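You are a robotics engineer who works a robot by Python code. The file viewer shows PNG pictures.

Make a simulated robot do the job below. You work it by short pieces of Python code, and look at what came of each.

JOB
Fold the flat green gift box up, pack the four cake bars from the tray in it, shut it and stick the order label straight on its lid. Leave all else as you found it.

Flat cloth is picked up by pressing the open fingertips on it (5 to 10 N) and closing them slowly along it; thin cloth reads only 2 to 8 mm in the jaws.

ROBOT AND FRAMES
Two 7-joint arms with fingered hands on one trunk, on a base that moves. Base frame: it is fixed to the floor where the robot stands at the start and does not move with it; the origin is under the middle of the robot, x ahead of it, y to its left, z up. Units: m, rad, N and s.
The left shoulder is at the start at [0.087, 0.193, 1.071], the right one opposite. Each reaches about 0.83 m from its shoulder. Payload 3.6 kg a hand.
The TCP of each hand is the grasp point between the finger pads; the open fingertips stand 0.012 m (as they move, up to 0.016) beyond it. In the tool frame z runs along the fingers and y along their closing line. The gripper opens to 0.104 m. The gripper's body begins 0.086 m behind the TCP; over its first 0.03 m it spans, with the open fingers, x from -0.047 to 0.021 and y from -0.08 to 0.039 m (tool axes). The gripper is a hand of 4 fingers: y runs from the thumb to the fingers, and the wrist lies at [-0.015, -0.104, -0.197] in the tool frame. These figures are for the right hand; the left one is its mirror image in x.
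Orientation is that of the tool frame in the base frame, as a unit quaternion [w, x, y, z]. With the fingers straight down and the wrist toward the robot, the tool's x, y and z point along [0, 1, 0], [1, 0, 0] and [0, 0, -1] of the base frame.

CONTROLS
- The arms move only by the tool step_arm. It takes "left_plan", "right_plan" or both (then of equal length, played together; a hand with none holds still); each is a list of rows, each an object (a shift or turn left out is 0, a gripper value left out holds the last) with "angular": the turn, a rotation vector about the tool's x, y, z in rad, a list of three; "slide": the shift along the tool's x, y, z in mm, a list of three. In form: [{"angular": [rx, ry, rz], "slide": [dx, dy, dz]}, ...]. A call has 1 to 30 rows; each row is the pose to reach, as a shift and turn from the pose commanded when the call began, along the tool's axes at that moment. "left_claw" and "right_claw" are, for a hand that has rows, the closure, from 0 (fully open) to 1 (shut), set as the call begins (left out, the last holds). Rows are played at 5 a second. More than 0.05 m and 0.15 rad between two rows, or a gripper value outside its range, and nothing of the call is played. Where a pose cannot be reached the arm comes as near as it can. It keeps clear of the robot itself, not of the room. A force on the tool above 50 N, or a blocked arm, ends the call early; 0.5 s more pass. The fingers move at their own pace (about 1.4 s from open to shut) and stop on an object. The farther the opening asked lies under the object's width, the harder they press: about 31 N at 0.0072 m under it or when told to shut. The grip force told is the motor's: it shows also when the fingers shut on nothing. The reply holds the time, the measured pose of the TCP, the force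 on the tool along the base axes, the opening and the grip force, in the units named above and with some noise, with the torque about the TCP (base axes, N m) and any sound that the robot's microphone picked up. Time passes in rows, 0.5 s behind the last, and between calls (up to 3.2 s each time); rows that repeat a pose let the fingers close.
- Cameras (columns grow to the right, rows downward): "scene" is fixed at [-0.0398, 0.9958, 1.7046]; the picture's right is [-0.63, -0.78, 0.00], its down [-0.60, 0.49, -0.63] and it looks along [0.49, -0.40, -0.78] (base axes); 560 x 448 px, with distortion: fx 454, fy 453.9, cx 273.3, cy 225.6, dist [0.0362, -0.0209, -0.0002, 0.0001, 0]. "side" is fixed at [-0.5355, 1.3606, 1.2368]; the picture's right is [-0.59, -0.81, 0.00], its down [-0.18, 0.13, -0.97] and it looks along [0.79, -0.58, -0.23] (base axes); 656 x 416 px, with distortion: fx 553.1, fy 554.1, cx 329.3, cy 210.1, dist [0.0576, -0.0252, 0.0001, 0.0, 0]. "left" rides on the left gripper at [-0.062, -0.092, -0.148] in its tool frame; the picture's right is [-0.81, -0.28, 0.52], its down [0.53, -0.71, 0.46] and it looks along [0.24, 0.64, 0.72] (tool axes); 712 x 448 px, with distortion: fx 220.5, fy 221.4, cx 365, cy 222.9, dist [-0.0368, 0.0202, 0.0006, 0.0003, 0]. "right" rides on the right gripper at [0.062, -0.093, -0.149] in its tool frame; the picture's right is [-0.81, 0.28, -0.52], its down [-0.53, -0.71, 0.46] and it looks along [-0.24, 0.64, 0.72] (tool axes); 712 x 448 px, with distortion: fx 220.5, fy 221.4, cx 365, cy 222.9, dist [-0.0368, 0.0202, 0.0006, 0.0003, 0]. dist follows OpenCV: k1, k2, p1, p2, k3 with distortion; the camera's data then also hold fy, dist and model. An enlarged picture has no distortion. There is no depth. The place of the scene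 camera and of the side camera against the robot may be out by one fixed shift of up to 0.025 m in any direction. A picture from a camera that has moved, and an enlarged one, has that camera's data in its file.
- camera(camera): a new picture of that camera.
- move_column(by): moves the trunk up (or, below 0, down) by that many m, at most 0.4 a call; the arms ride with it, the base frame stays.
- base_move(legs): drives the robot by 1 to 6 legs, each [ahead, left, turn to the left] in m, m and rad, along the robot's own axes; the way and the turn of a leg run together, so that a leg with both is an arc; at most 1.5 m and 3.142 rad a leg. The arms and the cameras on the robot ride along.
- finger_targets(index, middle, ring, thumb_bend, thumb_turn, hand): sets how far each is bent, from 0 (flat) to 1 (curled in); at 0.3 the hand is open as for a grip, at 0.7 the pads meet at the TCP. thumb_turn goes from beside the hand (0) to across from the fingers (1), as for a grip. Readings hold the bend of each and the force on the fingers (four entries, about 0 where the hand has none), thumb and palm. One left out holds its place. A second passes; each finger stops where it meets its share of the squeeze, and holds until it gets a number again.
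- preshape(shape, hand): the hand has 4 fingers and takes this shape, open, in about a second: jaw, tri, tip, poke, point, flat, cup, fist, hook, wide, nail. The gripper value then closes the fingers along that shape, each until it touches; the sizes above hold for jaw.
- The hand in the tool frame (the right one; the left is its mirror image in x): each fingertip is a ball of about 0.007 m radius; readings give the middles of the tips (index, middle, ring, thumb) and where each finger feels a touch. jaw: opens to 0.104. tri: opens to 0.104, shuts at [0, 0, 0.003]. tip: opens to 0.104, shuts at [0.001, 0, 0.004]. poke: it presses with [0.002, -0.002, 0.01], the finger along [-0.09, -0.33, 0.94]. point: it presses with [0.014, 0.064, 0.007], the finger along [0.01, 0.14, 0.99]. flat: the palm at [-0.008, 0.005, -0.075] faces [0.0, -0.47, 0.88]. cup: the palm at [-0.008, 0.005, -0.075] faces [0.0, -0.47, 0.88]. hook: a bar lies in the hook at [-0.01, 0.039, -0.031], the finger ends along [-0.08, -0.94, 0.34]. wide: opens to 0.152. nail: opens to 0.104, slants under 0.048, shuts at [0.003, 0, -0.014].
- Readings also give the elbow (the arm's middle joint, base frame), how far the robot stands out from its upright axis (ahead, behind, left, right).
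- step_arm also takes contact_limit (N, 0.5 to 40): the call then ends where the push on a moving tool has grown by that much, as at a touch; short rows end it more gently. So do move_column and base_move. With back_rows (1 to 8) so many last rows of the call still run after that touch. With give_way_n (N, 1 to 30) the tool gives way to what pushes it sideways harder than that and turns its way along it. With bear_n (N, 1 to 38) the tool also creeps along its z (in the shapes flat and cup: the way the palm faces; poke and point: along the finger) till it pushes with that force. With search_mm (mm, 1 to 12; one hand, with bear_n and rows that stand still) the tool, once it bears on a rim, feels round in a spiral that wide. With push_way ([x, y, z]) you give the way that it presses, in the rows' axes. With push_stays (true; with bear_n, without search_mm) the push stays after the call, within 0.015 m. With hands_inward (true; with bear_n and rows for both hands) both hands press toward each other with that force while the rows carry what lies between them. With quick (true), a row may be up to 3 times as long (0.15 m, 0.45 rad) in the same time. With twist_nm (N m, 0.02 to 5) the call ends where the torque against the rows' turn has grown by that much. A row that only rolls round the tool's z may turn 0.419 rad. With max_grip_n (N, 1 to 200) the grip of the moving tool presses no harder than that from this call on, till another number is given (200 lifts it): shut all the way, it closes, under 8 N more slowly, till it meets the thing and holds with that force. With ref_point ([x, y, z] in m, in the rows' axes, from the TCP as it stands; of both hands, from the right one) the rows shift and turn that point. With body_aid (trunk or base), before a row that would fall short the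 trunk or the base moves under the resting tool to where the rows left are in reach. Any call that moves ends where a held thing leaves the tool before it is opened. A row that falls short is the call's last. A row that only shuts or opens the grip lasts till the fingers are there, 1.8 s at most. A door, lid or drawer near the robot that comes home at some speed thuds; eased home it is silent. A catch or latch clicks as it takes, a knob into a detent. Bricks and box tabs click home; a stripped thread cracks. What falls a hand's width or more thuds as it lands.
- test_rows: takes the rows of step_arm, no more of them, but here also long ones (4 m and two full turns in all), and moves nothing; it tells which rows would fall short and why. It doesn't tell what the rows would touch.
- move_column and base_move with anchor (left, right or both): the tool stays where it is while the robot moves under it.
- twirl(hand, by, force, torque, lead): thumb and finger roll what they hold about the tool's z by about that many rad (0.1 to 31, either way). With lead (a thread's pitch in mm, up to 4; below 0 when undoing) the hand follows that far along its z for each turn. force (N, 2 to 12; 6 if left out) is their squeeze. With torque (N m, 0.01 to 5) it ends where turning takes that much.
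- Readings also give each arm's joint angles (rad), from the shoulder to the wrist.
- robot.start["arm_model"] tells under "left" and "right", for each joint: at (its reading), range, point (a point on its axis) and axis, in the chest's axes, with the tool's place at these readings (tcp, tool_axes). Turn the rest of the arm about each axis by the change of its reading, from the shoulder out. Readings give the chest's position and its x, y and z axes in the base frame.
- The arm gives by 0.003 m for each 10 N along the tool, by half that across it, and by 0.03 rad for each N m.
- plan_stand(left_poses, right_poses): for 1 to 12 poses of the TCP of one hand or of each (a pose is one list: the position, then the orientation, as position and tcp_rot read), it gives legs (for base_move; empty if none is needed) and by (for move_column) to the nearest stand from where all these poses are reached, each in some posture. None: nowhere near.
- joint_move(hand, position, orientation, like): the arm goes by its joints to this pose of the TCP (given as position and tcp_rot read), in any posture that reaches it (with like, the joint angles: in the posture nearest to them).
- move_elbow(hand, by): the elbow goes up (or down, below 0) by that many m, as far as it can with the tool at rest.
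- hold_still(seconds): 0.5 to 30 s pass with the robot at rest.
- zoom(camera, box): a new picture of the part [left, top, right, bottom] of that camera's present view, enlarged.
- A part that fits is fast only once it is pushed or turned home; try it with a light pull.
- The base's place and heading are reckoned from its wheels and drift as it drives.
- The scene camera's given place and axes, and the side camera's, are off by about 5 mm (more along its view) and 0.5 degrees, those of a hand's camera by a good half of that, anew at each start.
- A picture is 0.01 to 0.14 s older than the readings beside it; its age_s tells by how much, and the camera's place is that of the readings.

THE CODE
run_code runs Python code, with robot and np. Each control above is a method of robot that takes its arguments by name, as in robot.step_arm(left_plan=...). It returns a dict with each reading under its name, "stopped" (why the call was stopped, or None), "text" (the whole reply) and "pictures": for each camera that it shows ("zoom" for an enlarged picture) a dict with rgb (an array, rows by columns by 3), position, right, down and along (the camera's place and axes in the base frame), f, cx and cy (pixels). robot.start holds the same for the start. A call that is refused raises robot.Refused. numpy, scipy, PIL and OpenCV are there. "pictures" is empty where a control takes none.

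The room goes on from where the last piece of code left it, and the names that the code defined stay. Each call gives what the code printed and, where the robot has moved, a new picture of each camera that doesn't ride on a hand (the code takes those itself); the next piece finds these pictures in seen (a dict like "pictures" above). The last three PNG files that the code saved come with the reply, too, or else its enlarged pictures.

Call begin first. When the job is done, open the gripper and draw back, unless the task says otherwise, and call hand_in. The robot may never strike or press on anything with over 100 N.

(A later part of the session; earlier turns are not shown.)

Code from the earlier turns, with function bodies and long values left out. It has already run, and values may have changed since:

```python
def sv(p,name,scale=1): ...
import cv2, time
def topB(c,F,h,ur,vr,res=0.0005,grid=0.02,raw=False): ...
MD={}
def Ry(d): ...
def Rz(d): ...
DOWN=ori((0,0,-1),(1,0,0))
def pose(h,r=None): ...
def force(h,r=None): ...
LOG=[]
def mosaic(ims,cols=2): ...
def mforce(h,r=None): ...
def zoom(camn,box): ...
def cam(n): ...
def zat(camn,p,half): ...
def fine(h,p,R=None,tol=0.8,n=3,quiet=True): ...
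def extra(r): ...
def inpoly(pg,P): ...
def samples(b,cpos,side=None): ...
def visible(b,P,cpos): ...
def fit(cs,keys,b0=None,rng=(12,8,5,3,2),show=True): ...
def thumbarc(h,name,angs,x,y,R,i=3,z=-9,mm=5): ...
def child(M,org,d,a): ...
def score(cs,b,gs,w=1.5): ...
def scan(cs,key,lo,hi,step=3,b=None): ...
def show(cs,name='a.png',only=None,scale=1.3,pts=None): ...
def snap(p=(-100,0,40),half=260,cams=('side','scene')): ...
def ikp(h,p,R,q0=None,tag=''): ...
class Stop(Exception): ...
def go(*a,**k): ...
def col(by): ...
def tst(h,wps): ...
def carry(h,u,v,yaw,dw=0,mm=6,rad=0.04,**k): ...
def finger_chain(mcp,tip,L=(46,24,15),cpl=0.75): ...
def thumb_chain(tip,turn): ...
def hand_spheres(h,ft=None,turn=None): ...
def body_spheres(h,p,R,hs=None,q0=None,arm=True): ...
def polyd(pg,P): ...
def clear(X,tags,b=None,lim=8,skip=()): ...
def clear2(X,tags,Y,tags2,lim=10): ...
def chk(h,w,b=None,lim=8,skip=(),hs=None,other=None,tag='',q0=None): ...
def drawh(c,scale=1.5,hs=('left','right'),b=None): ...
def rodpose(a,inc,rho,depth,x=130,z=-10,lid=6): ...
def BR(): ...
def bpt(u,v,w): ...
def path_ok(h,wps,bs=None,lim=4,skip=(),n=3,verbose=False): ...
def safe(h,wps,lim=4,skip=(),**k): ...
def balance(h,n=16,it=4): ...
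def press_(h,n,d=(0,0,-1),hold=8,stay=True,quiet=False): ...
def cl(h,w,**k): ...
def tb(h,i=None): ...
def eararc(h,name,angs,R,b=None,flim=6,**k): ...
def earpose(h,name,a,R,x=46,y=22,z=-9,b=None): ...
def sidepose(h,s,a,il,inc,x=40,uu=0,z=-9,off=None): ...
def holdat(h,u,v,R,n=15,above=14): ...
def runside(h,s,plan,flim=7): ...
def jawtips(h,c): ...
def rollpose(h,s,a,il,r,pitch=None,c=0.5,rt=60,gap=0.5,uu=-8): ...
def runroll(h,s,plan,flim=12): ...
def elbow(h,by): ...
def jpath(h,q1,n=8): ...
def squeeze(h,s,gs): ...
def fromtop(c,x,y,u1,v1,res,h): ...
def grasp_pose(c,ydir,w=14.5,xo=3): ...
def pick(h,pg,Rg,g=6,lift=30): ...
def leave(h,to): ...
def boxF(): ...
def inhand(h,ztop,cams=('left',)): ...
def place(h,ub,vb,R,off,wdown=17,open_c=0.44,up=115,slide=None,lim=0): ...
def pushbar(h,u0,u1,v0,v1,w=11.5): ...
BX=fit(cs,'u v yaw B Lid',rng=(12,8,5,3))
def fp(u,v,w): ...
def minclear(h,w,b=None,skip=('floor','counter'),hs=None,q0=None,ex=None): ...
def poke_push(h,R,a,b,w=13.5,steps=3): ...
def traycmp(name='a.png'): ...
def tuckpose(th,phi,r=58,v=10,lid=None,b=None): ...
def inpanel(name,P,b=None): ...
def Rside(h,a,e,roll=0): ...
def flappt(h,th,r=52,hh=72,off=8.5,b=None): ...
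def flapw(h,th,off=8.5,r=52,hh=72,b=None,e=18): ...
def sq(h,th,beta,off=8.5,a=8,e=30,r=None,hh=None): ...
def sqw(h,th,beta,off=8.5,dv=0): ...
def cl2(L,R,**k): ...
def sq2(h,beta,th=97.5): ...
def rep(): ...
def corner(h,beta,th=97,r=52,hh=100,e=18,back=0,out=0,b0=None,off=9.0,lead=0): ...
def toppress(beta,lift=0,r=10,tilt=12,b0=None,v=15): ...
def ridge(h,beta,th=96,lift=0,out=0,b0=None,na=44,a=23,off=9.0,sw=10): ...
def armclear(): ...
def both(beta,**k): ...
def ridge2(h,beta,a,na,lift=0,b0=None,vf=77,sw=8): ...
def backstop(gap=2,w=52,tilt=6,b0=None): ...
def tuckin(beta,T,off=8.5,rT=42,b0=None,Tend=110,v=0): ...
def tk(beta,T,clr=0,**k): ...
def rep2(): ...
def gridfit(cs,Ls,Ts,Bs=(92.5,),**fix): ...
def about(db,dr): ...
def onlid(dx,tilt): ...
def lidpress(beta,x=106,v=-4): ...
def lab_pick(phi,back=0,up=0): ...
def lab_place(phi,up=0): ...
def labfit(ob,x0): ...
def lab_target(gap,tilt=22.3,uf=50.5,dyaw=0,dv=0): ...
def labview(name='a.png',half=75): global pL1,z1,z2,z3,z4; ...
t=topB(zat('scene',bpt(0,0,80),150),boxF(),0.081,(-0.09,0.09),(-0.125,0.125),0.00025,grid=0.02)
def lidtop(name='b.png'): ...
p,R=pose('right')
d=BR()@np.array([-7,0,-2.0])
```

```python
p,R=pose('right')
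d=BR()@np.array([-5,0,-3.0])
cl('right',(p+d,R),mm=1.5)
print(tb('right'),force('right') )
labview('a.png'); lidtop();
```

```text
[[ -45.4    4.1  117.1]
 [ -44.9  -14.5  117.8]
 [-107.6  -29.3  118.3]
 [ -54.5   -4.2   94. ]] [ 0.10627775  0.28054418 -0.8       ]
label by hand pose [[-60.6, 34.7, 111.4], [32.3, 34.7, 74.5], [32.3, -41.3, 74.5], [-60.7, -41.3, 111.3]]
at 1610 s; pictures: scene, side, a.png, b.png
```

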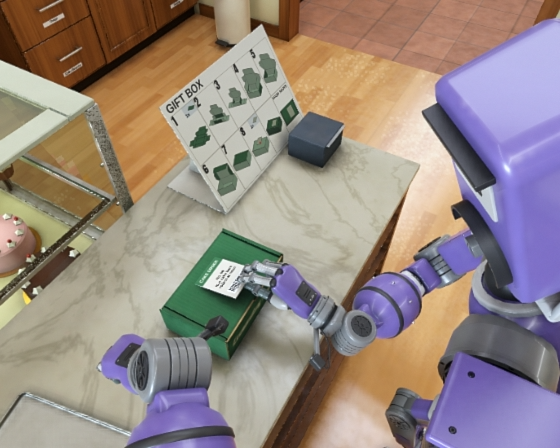

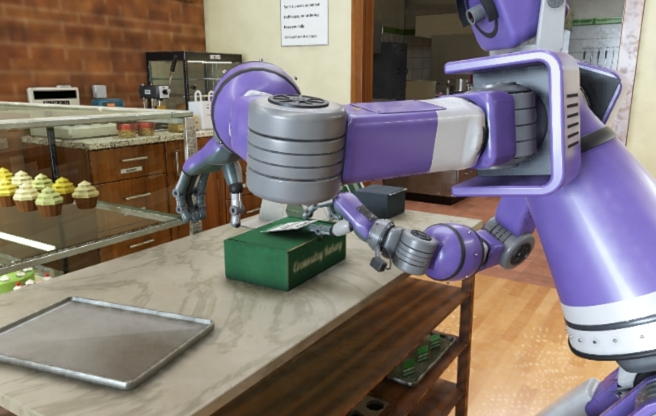

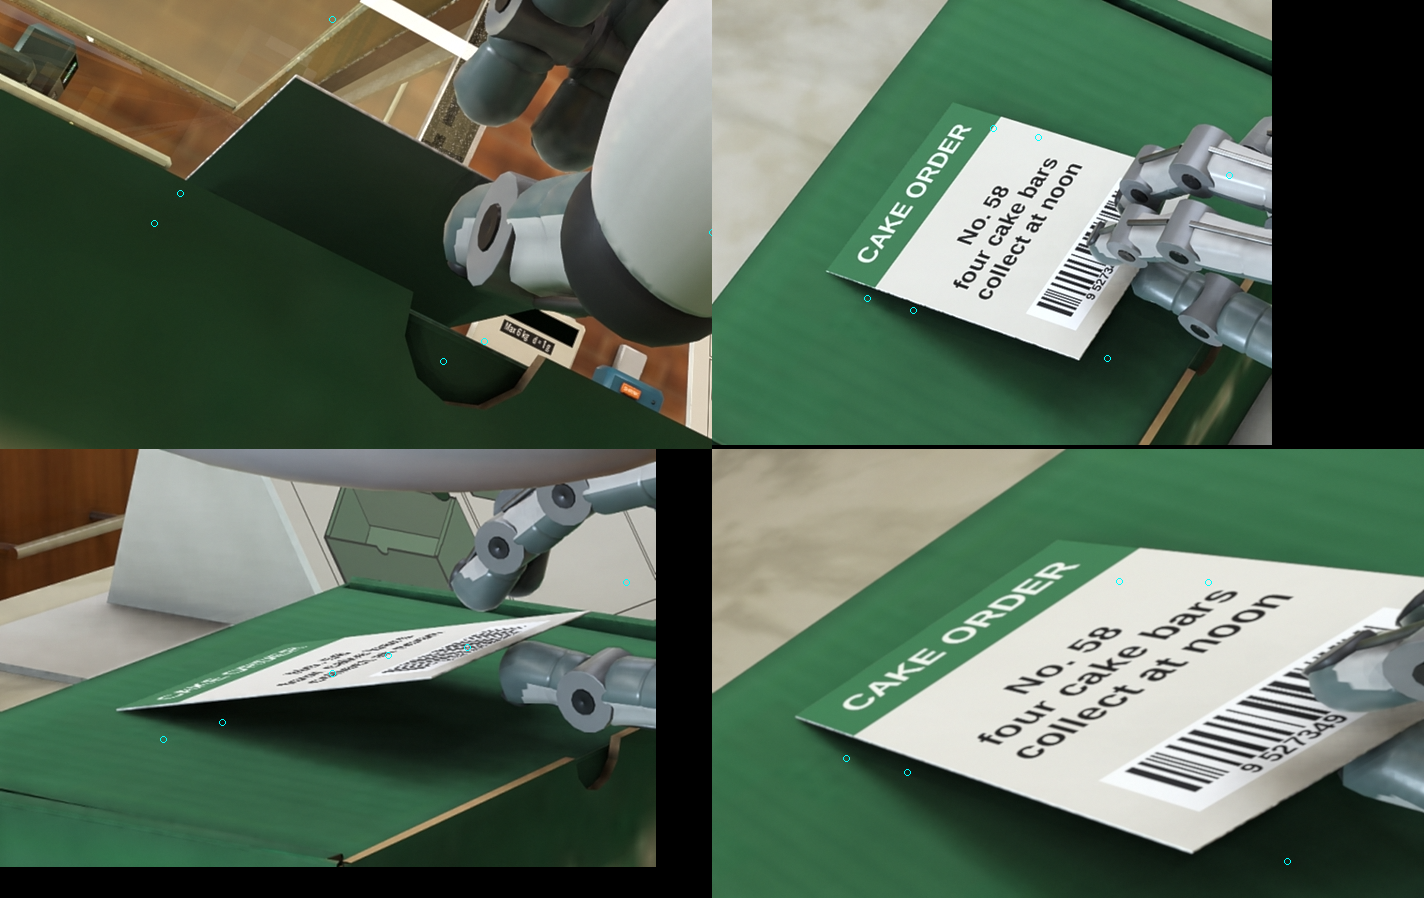

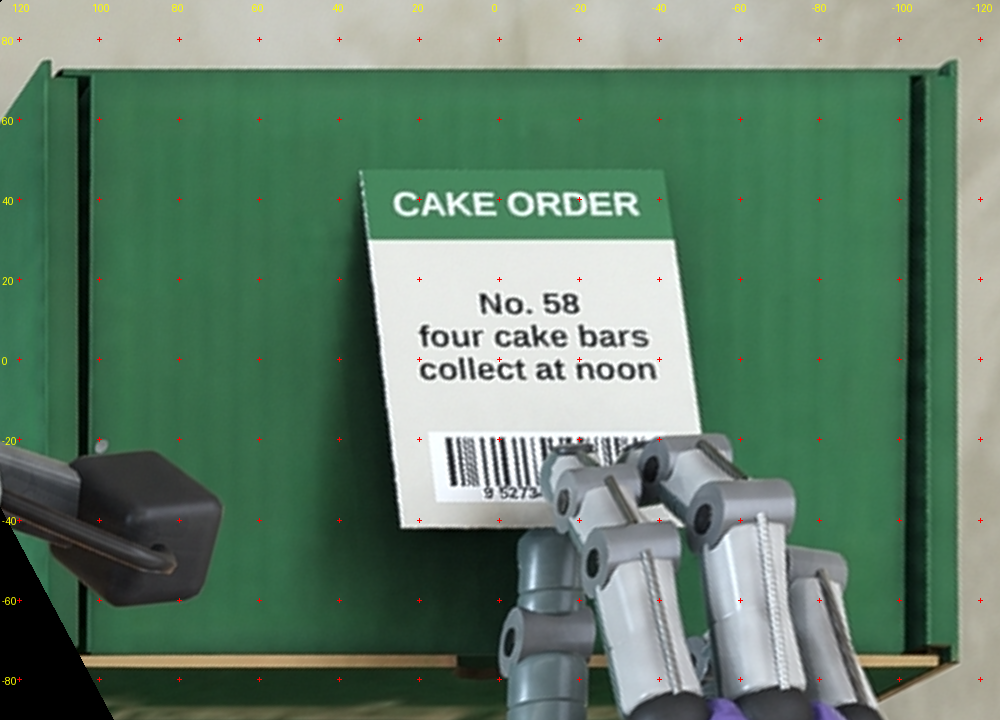

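```python
p,R=pose('right')
d=BR()@np.array([-10,0,0.5])
r=cl('right',(p+d,R),mm=1.5)
print(tb('right'),force('right')); extra(r)
labview('a.png'); lidtop();
```

```text
[[ -56.3    5.6  119.8]
 [ -55.8  -12.9  120.5]
 [-118.5  -27.7  120.9]
 [ -65.4   -2.6   96.7]] [ 0.74811782 -0.28340734  0.1       ]
label by hand pose [[-71.5, 36.3, 114.1], [21.5, 36.2, 77.3], [21.4, -39.8, 77.2], [-71.6, -39.7, 114.0]]
at 1612 s; pictures: scene, side, a.png, b.png
```

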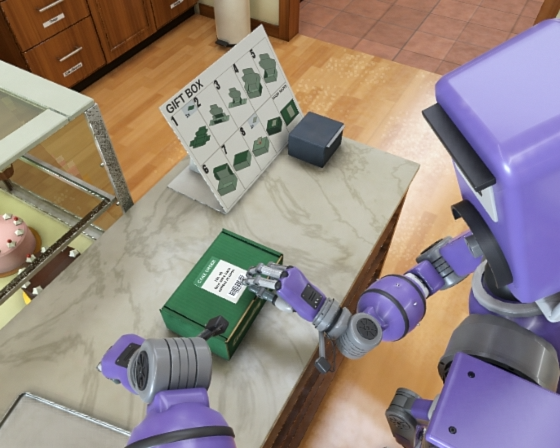

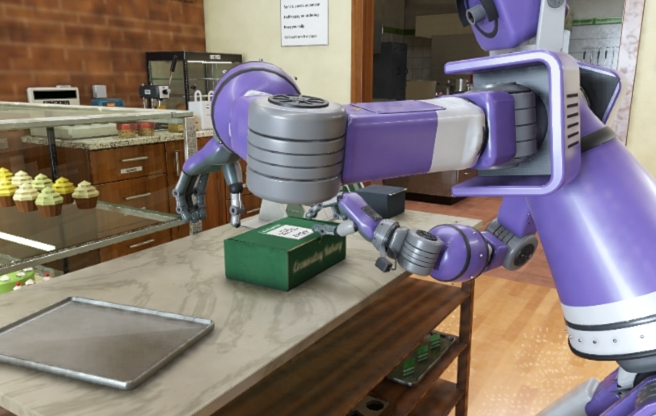

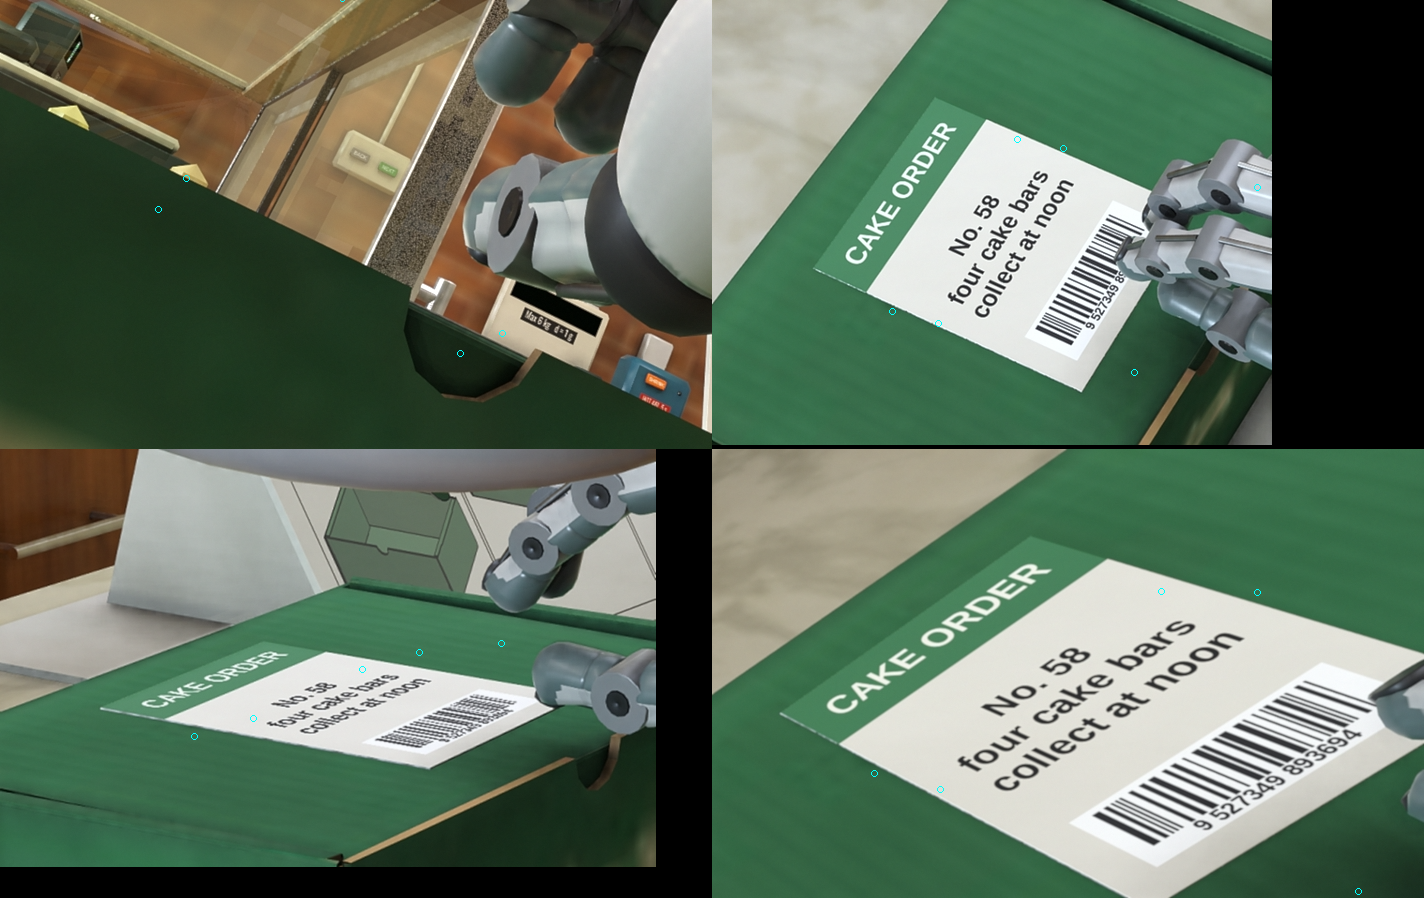

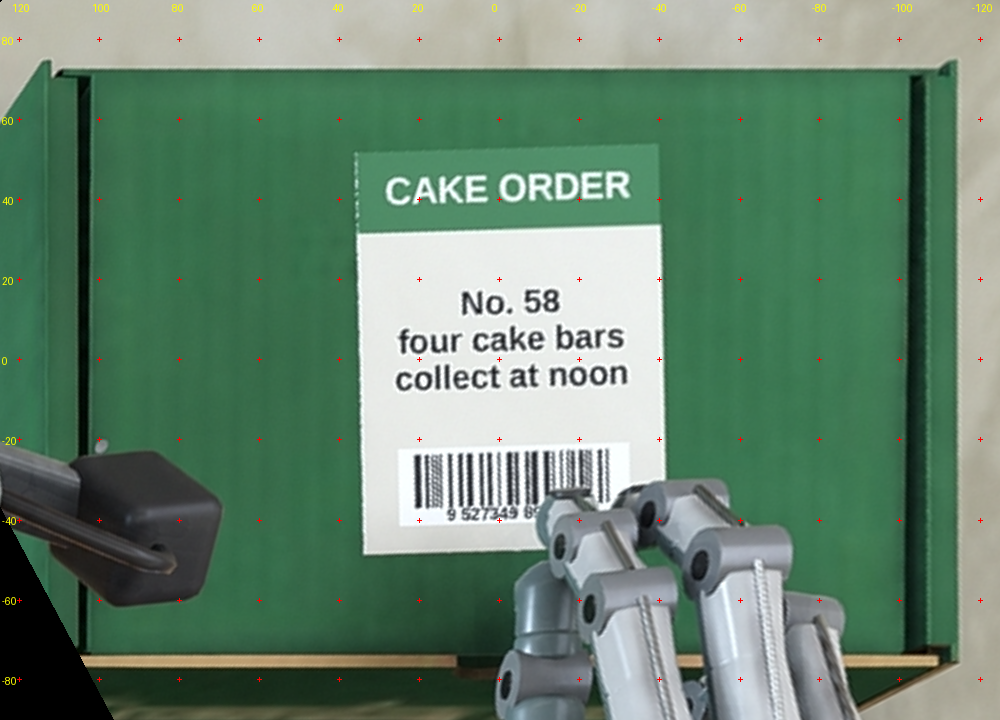

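```python
p,R=pose('right')
r=cl('right',(p+np.array([-5,0,40]),R),mm=10)
armclear()
print(pose('right')[0])
```

```text
     [('l', [-355.0, 485.0, 324.0], {}), ('r', [-360.0, -267.0, 41.0], {})]
[-65.30307132  25.84060634 150.1       ]
at 1613 s; pictures: scene, side
```

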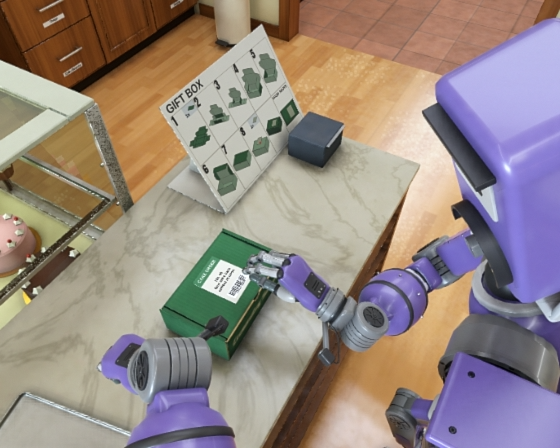

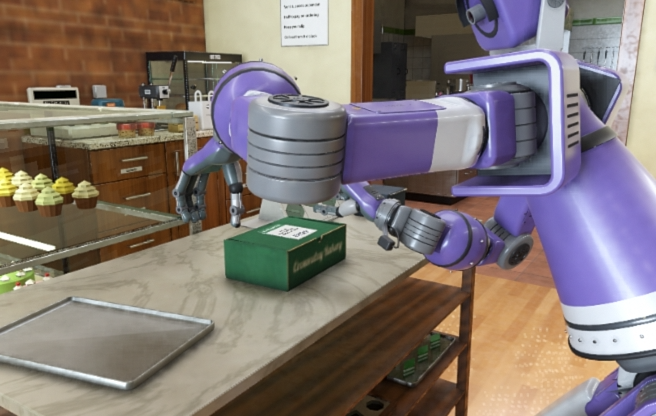

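```python
p,R=pose('right')
def Rp(pitch,yaw=0):
    # pitch from vertical toward +u
    return Rz(yaw)@Ry(-pitch)@DOWN
print(np.round(Rp(71,2.7),2)); print(np.round(R,2))
wps=[(p+np.array([10,-20,50]),R),(np.array([-30,-120,230.]),Rp(45,10)),(np.array([-30,-220,200.]),Rp(20,10))]
print(path_ok('right',wps,lim=15), tst('right',wps))
for w in wps: chk('right',w,lim=30)
```

```text
[[-0.05  0.33  0.94]
 [ 1.    0.02  0.04]
 [ 0.    0.95 -0.33]]
[[-0.04  0.33  0.94]
 [ 1.   -0.02  0.05]
 [ 0.04  0.94 -0.33]]
  test: right hand would fall short: row 2, 3 (row 2: joint 4 at its end (1 is at the shoulder); short by 0.062 m and 0.227 rad; another posture of the arm reaches the last pose; with body_aid the robot looks for a place from which the rows are in reach)
True False
 r [-55.   6. 200.]  {}
 r [ -30. -120.  230.] IK 0.035 q4 {}
 r [ -30. -220.  200.] IK 0.101 q4 {}
at 1613 s; pictures: scene, side
```

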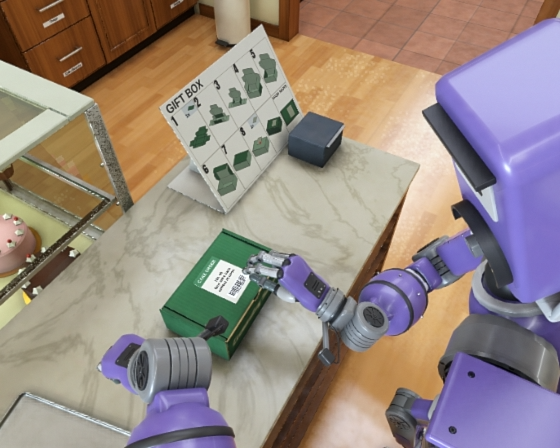

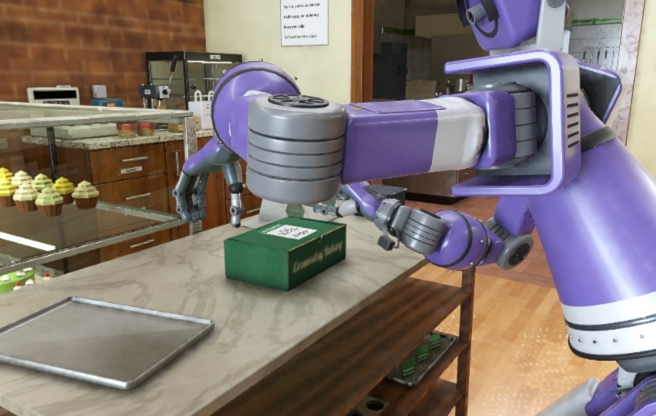

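```python
for wps in ([(p+np.array([40,-20,40]),R),(np.array([20,-80,200.]),Rp(45,10)),(np.array([10,-130,170.]),Rp(15,10)),(np.array([-20,-200,150.]),Rp(0,0))],
            [(p+np.array([40,-20,40]),R),(np.array([30,-60,190.]),Rp(40,10)),(np.array([10,-100,170.]),Rp(0,0)),(np.array([-20,-200,150.]),Rp(0,0))]):
    print(path_ok('right',wps,lim=15), tst('right',wps))
    q=None
    for w in wps: q=chk('right',w,lim=40,q0=q)
```

```text
test: right hand would fall short: row 2, 3, 4 (row 2: joint 5 at its end (1 is at the shoulder); short by 0.017 m and 0.087 rad; another posture of the arm reaches the last pose; with body_aid the robot looks for a place from which the rows are in reach)
True False
 r [-25.   6. 190.]  {}
 r [ 20. -80. 200.] IK 0.054 q5 {}
 r [  10. -130.  170.] IK 0.070 q5 {}
 r [ -20. -200.  150.] IK 0.077 q5 {'counter': (39.5, 'forearm')}
  test: right hand would fall short: row 2, 3, 4 (row 2: joint 5 at its end (1 is at the shoulder); short by 0.019 m and 0.122 rad; another posture of the arm reaches the last pose; with body_aid the robot looks for a place from which the rows are in reach)
True False
 r [-25.   6. 190.]  {}
 r [ 30. -60. 190.] IK 0.025 q5 {}
 r [  10. -100.  170.] IK 0.038 q5 {}
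 r [ -20. -200.  150.] IK 0.077 q5 {'counter': (39.5, 'forearm')}
at 1613 s; pictures: scene, side
```

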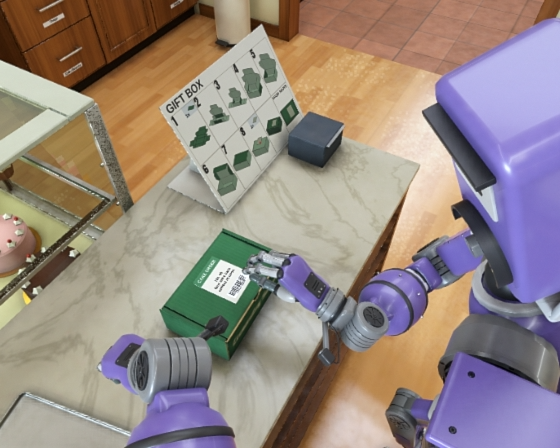

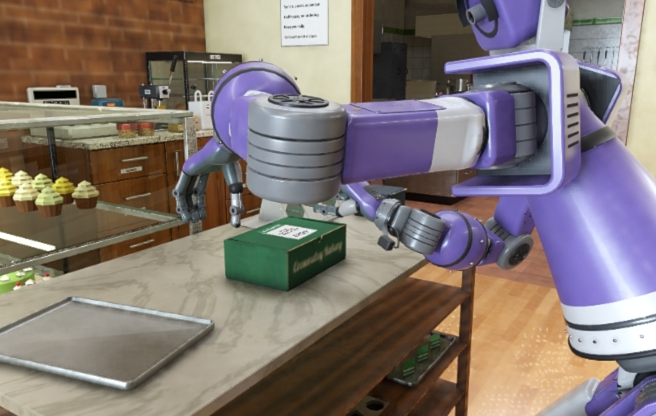

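```python
print(LOG[-1][:1800])
print(np.round(MD['right']['rg'],2).tolist())
for nm,wps in dict(
  a=[(p+np.array([40,-20,40]),R),(np.array([-10,-100,200.]),Rp(70,20)),(np.array([-10,-170,220.]),Rp(70,30))],
  b=[(p+np.array([40,-20,40]),R),(np.array([0,-100,220.]),Rp(75,0)),(np.array([20,-200,240.]),Rp(80,0))],
  c=[(p+np.array([40,-20,40]),R),(np.array([0,-100,200.]),Rp(55,30)),(np.array([-20,-170,200.]),Rp(45,50))],
  ).items():
    print(nm,path_ok('right',wps,lim=15), tst('right',wps))
    q=None
    for w in wps: q=chk('right',w,lim=40,q0=q); print('     ',np.round(q,2))
```

```text
time: 1613.3
left_position: [0.2847, 0.9989, 1.0075]
left_tcp_rot: [0.001, 0.568, 0.823, -0.003]
left_wrist_force: [-0.2, -0.2, -0.6]
left_mean force: [0.0, 0.15, -0.14]
left_ft_torque: [-0.01, 0.01, 0.01]
left_opening: 0.0657
left_gripper_force: 0.1
left_shape: jaw
left_bend: [0.45, 0.45, 0.45, 0.45, 0.99]
left_finger forces: [0.1, 0.0, 0.0, 0.0, 0.0, 0.0]
left_fingertips: [[-0.006, 0.0407, 0.004], [0.0117, 0.0382, 0.0037], [0.0273, 0.0399, -0.0002], [-0.0001, -0.04, 0.003]]
left_joint angles: [1.946, 1.333, -1.311, 2.159, 1.15, -1.278, 0.88]
left_elbow: [-0.0843, 1.0808, 1.1634]
right_position: [0.3497, 0.754, 0.9898]
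right_tcp_rot: [0.307, 0.46, 0.674, 0.49]
right_wrist_force: [0.3, 0.1, 0.1]
right_mean force: [-0.08, 0.13, 0.09]
right_ft_torque: [0.02, 0.01, -0.01]
right_opening: 0.0092
right_gripper_force: 0.1
right_shape: tri
right_bend: [0.66, 0.65, 0.95, 0.67, 1.0]
right_finger forces: [0.0, 0.0, 0.1, 0.0, 0.0, 0.1]
right_fingertips: [[0.0093, 0.0113, 0.0042], [-0.0092, 0.0128, 0.0044], [-0.0246, -0.0068, -0.055], [0.0001, -0.0132, 0.0032]]
right_joint angles: [0.803, 0.312, -1.206, 2.138, 1.787, 1.234, -1.81]
right_elbow: [0.178, 0.3762, 0.881]
right joints allow a turn about the tool's z of: [1.571, -1.396]
trunk travel left (down, up): [-0.401, 0.135]
robot x, y, heading: [-0.0746, 0.5596, 0.354]
stands out: [0.559, 0.26, 0.558, 0.33]
chest position: [-0.0268, 0.581, 1.177]
chest axes: [[0.8278, 0.304, -0.4716], [-0.3447, 0.9387, 0.0], [0.4427, 0.1626, 0.8818]]
stops so far: 1, the hardest at 54 N
[[-1.15, 2.97], [-0.4, 2.57], [-2.57, 2.57], [0.03, 2.51], [-2.86, 2.86], [-2.01, 2.01], [-3.0, 3.0]]
a True True
 r [-25.   6. 190.]  {}
      [ 0.9   0.33 -1.09  2.18  1.97  1.19 -1.9 ]
 r [ -10. -100.  200.]  {}
      [ 0.88  0.92 -0.85  2.31  2.18  0.72 -1.46]
 r [ -10. -170.  220.]  {}
      [ 0.69  1.19 -0.54  2.23  1.78  0.4  -0.74]
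b True True
 r [-25.   6. 190.]  {}
      [ 0.9   0.33 -1.09  2.18  1.97  1.19 -1.9 ]
 r [   0. -100.  220.]  {}
      [ 0.91  0.64 -0.92  2.29  2.07  1.09 -1.77]
 r [  20. -200.  240.]  {}
      [ 0.84  0.94 -0.74  2.25  2.02  0.96 -1.41]
c True True
 r [-25.   6. 190.]  {}
      [ 0.9   0.33 -1.09  2.18  1.97  1.19 -1.9 ]
 r [   0. -100.  200.]  q5 {}
      [ 1.18  1.09 -0.95  2.31  2.83  0.54 -1.7 ]
 r [ -20. -170.  200.]  q5 {}
      [ 1.62  1.39 -1.29  2.08  2.8  -0.2  -1.4 ]
at 1613 s; pictures: scene, side
```

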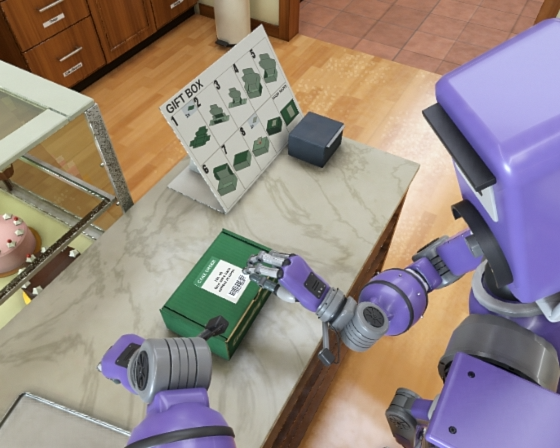

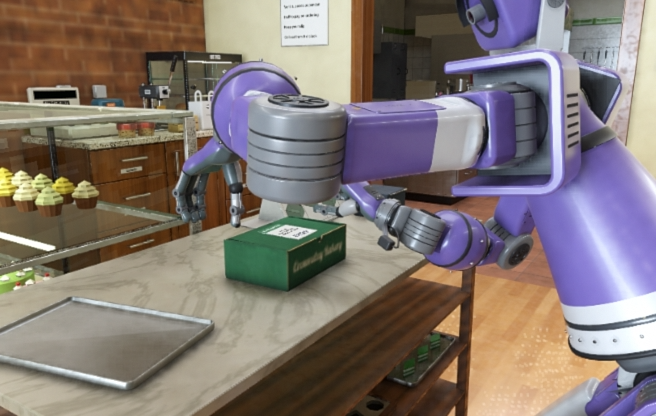

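```python
wps=[(p+np.array([40,-20,40]),R),(np.array([-10,-100,200.]),Rp(70,20)),(np.array([-10,-170,220.]),Rp(70,30))]
safe('right',wps,mm=20)
armclear()
zs=zat('scene',bpt(0,0,80),150)
t=topB(zs,boxF(),0.081,(-0.09,0.09),(-0.125,0.125),0.00025,grid=0.02); sv(t,'b.png',1)
def labmeas(c):
    res=0.0002
    im=topB(c,boxF(),0.081,(-0.09,0.09),(-0.125,0.125),res,raw=True).astype(float)
    m=(im[...,0]>150)&(im[...,2]>140)
    m=cv2.morphologyEx(m.astype(np.uint8),cv2.MORPH_OPEN,np.ones((3,3),np.uint8))
    n,lab,stt,ce=cv2.connectedComponentsWithStats(m)
    c0=lab[int((0.09-0.022)/res),int((0.125-0.025)/res)]
    mm=(lab==c0).astype(np.uint8)
    cs,_=cv2.findContours(mm,cv2.RETR_EXTERNAL,cv2.CHAIN_APPROX_NONE); cn=max(cs,key=len)[:,0,:].astype(float)
    U=90-cn[:,1]*res*1000; V=125-cn[:,0]*res*1000
    uc,vc=(U.min()+U.max())/2,(V.min()+V.max())/2; hu,hv=(U.max()-U.min())/2,(V.max()-V.min())/2
    out={}
    for nm,sel,x,y,s in (('left',(V>vc+hv-6)&(abs(U-uc)<hu-8),U,V,1),('right',(V<vc-hv+6)&(abs(U-uc)<hu-8),U,V,1),('far',(U>uc+hu-6)&(abs(V-vc)<hv-8),V,U,-1),('near',(U<uc-hu+6)&(abs(V-vc)<hv-8),V,U,-1)):
        a=np.polyfit(x[sel]-x[sel].mean(),y[sel],1); out[nm]=(round(float(a[1]),1),round(float(s*np.degrees(a[0])),2))
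    return out
print(labmeas(zs))
```

```text
R p[  -9.  -169.1  219.7] z[ 0.81  0.47 -0.35] y[0.3  0.18 0.94] F[-0.3 -0.7  0.8] op 9.2 g 0.1 ff[0.1, 0.0, 0.1, 0.1, 0.1, 0.0] q[ 0.76  1.22 -0.61  2.22  1.79  0.44 -0.73]
     [('l', [-354.0, 488.0, 322.0], {}), ('r', [-408.0, -483.0, 213.0], {})]
{'left': (35.0, 1.16), 'right': (-40.8, 1.07), 'far': (32.8, 1.71), 'near': (-47.4, 1.7)}
at 1616 s; pictures: scene, side, b.png
```

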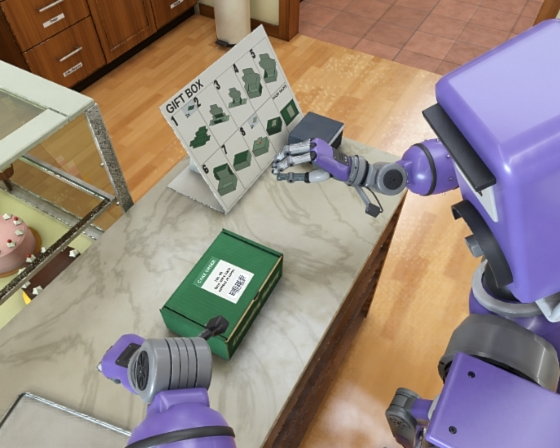

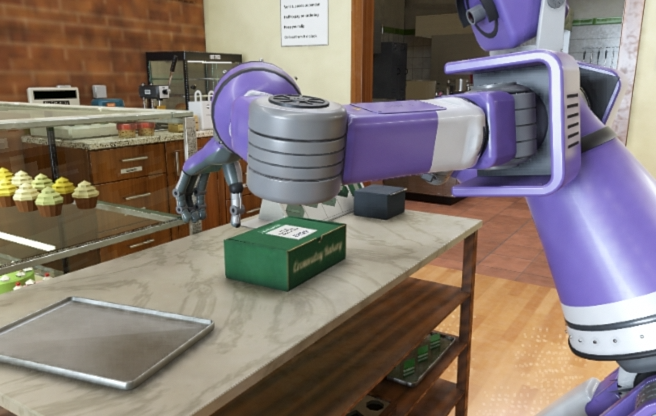

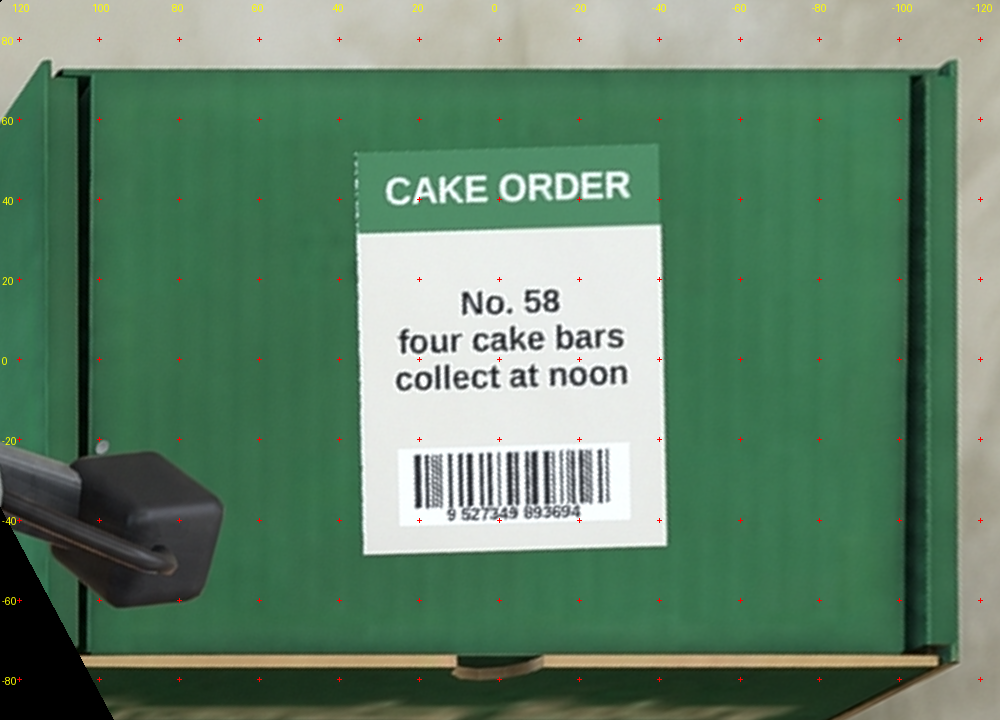

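```python
z=zoom('scene',[160,20,310,170])
sv(z['rgb'],'a.png',2)
Rl=Rz(BX['yaw'])@DOWN
w1=(bpt(2.7,-3,135),Rl)
print(path_ok('left',[w1],lim=15),tst('left',[w1]))
chk('left',w1,lim=40)
w2=(bpt(2.7,-3,92),Rl)
chk('left',w2,lim=40);
```

```text
True True
 l [  5.  29. 135.]  {}
 l [ 5. 29. 92.]  {'F': (30.3, 'thumb3'), 'B': (20.4, 'middle2'), 'Lid': (-3.0, 'index3'), 'T': (27.1, 'thumb3')}
at 1616 s; pictures: scene, side, a.png
```

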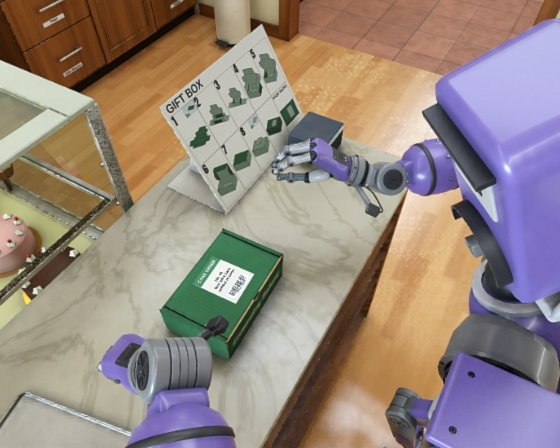

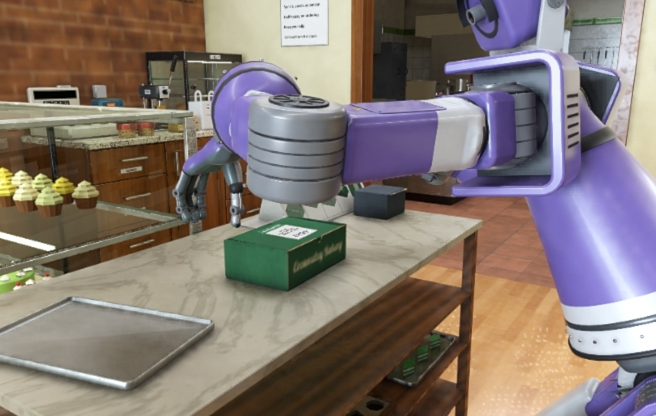

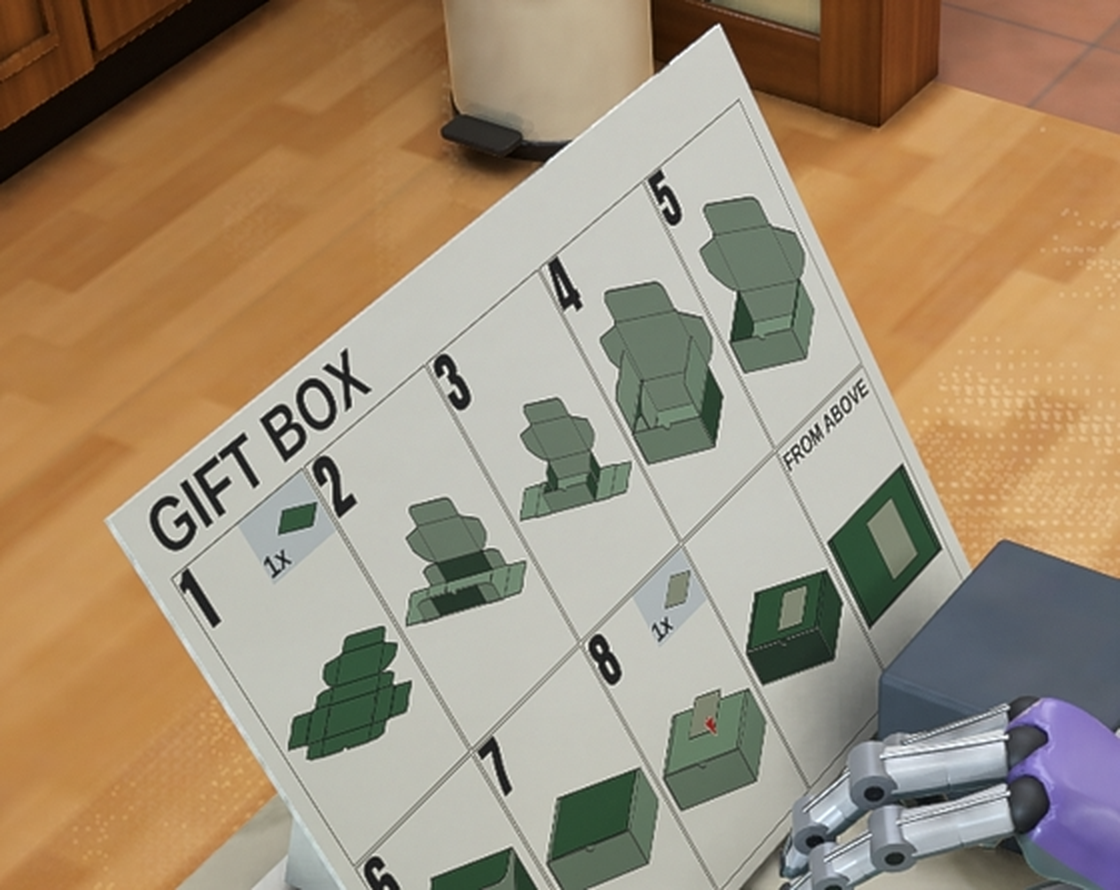

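```python
safe('left',[(np.array([-20,160,165.]),Rl),w1],c=0.8,mm=25)
fine('left',bpt(2.7,-5,104),Rl)
print(tb('left')); armclear()
def v3(name='a.png',half=130,pc=None):
    pc=bpt(0,0,70) if pc is None else pc
    ims=[zat('scene',pc,half)['rgb'],zat('side',pc,half)['rgb'],zat('right',pc,half)['rgb'],cam('left')['rgb']]
    sv(mosaic(ims),name,1)
v3()
```

```text
L p[  1.6  30.2 133.3] z[-0.01  0.   -1.  ] y[ 1.    0.05 -0.01] F[-1.1  0.8 -0.3] op 20.1 g 0.1 ff[0.0, 0.0, 0.0, 0.0, 0.0, 0.0] q[ 1.95  0.53 -1.44  1.94  0.87 -1.59  1.42]
[[ 20.1 -11.9 103.1]
 [ 20.2   4.9 104.4]
 [ 20.5  21.3 106.9]
 [-16.4  -5.6 104.1]]
     [('l', [-173.0, 312.0, 287.0], {}), ('r', [-413.0, -482.0, 216.0], {})]
at 1621 s; pictures: scene, side, a.png
```

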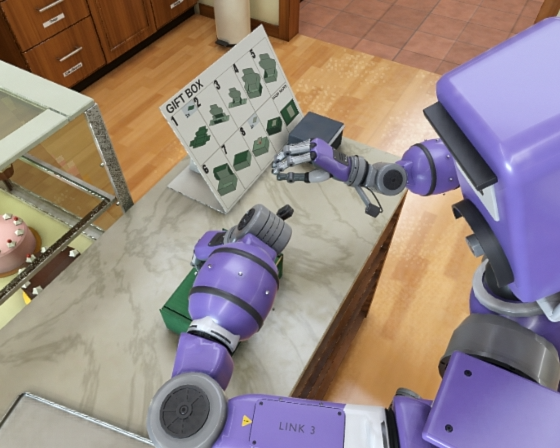

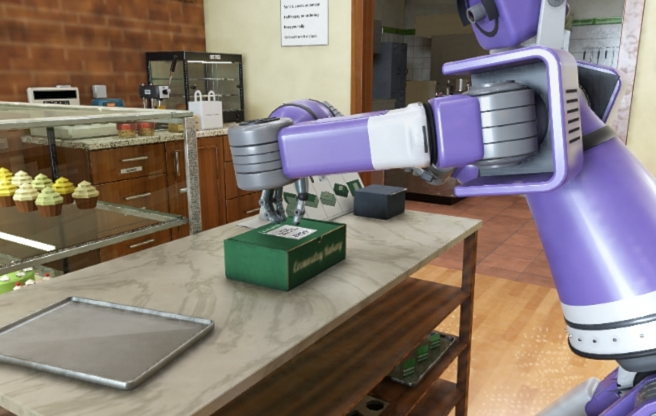

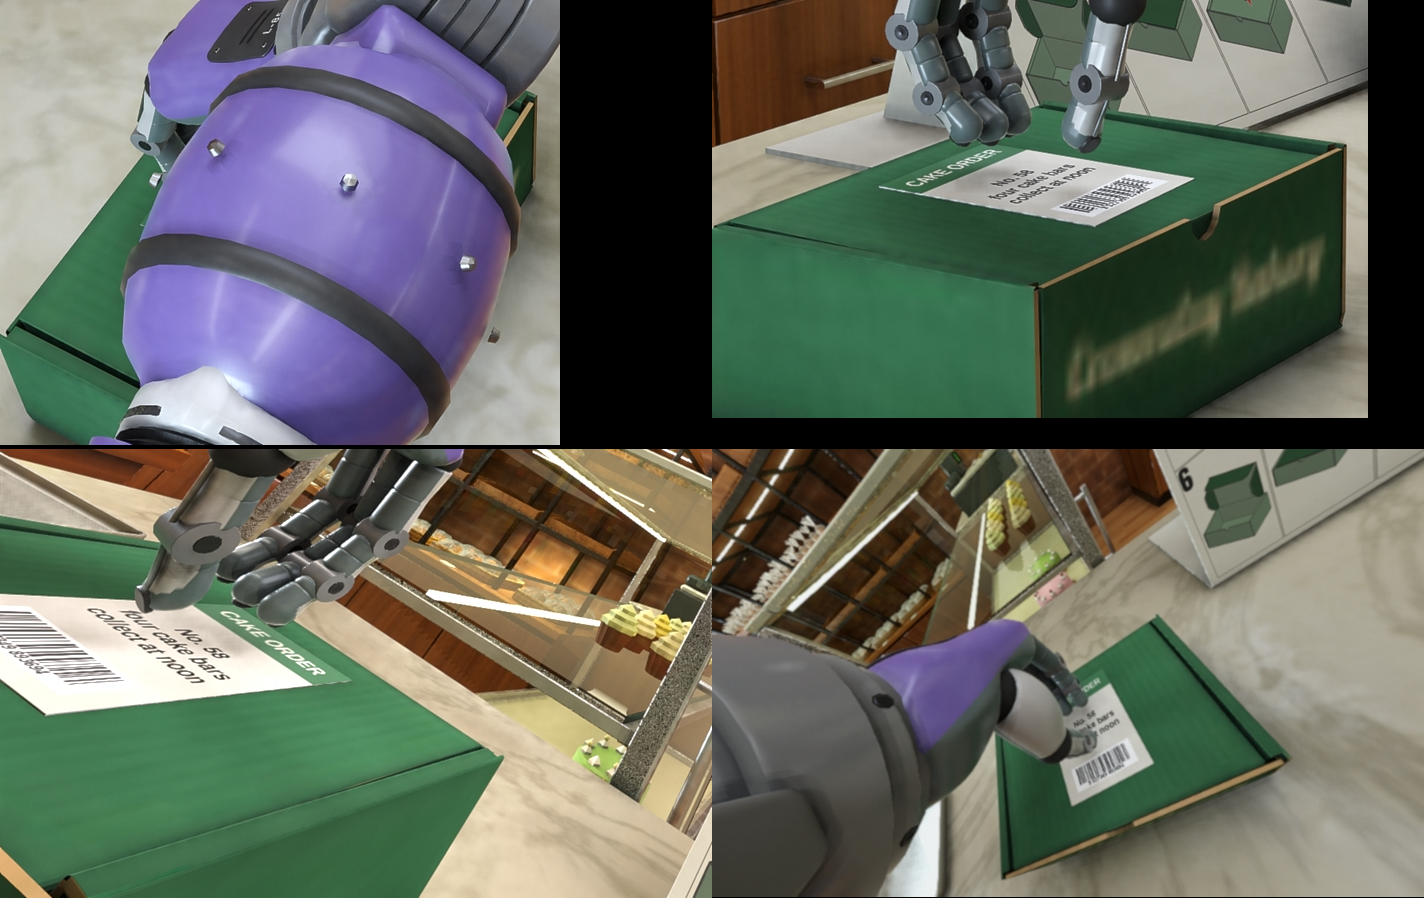

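```python
p,R=pose('left')
r=cl('left',(p+np.array([0,0,-11]),R),mm=4)
print(tb('left'),mforce('left'))
p,R=pose('left')
r=cl('left',(p+np.array([0,0,-9]),R),mm=1.5,contact_limit=2.0)
print(r['stopped'],tb('left'),force('left')); 
r=press_('left',3,hold=8)
print(tb('left'),mforce('left'))
v3()
```

```text
[[ 22.2 -12.2  92.2]
 [ 22.3   4.7  93.5]
 [ 22.5  21.1  96. ]
 [-14.3  -5.9  93.2]] [-0.46546263 -0.24071673  0.18      ]
  >> stopped in row 4 (left hand): the force on the tool changed by as much as was asked; the commanded pose now lies on the row's line, as far along as th
stopped in row 4 (left hand): the force on the tool changed by as much as was asked; the commanded pose now lies on the row's line, as far along as the tool got [[ 22.2 -12.7  88.6]
 [ 22.1   4.   90.2]
 [ 22.3  20.4  92.7]
 [-14.5  -6.5  89.9]] [0.38682194 0.17426643 0.1       ]
L p[ 6.4 24.9 92.5] z[ 0.  0. -1.] y[1.   0.05 0.  ] F[0.2 0.6 2.6] op 20.0 g 0.0 ff[3.8, 0.1, 0.1, 0.0, 0.0, 0.0] q[ 1.87  0.51 -1.48  1.91  0.77 -1.54  1.44]
[[ 21.6 -13.1  88.3]
 [ 21.5   3.6  89.9]
 [ 21.7  20.   92.5]
 [-15.1  -6.9  89.6]] [0.22544957 0.56689725 2.57      ]
at 1626 s; pictures: scene, side, a.png
```

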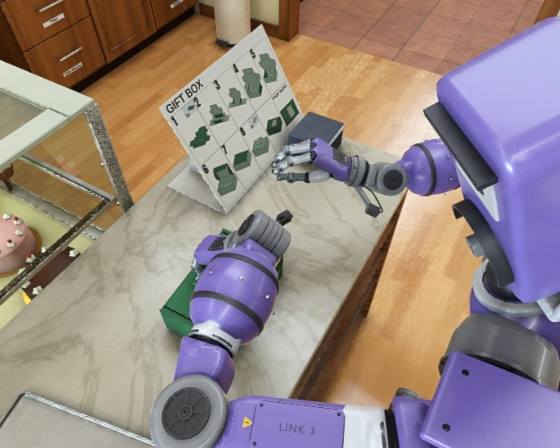

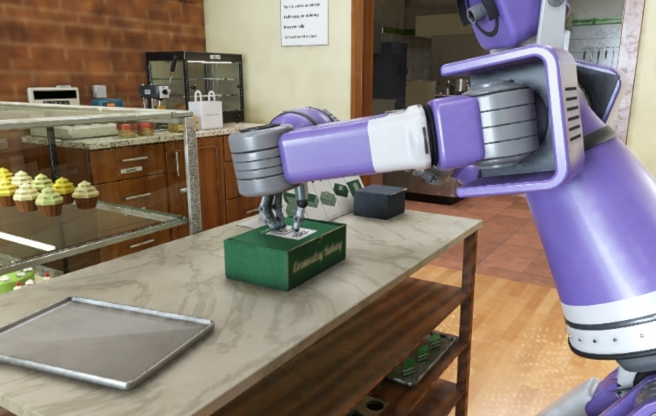

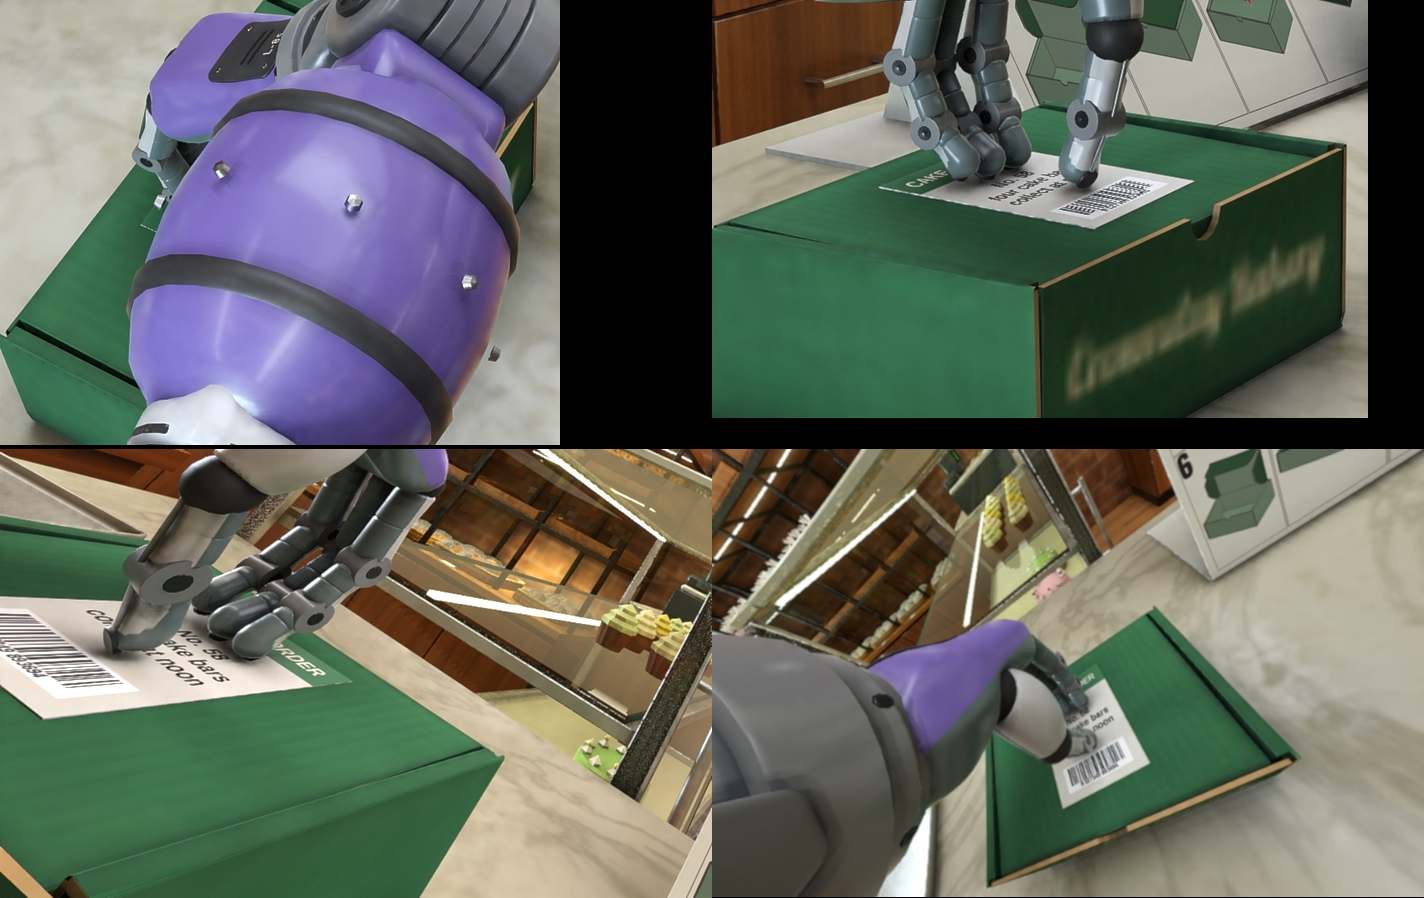

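```python
r=press_('left',6,hold=14)
print(tb('left'),mforce('left'))
v3('a.png')
p,R=pose('left')
cl('left',(p+np.array([0,0,18]),R),mm=4)
v3('b.png')
```

```text
L p[ 5.9 24.6 92.1] z[ 0. -0. -1.] y[1.   0.05 0.  ] F[-0.6  0.4  5.6] op 21.3 g 0.1 ff[5.8, 0.0, 0.0, 0.0, 0.1, 0.0] q[ 1.87  0.51 -1.48  1.91  0.77 -1.54  1.44]
[[ 21.1 -13.3  87.9]
 [ 21.    3.4  89.5]
 [ 21.2  19.8  92. ]
 [-16.   -6.9  89.4]] [-0.61563459  0.35084762  5.61      ]
at 1630 s; pictures: scene, side, a.png, b.png
```

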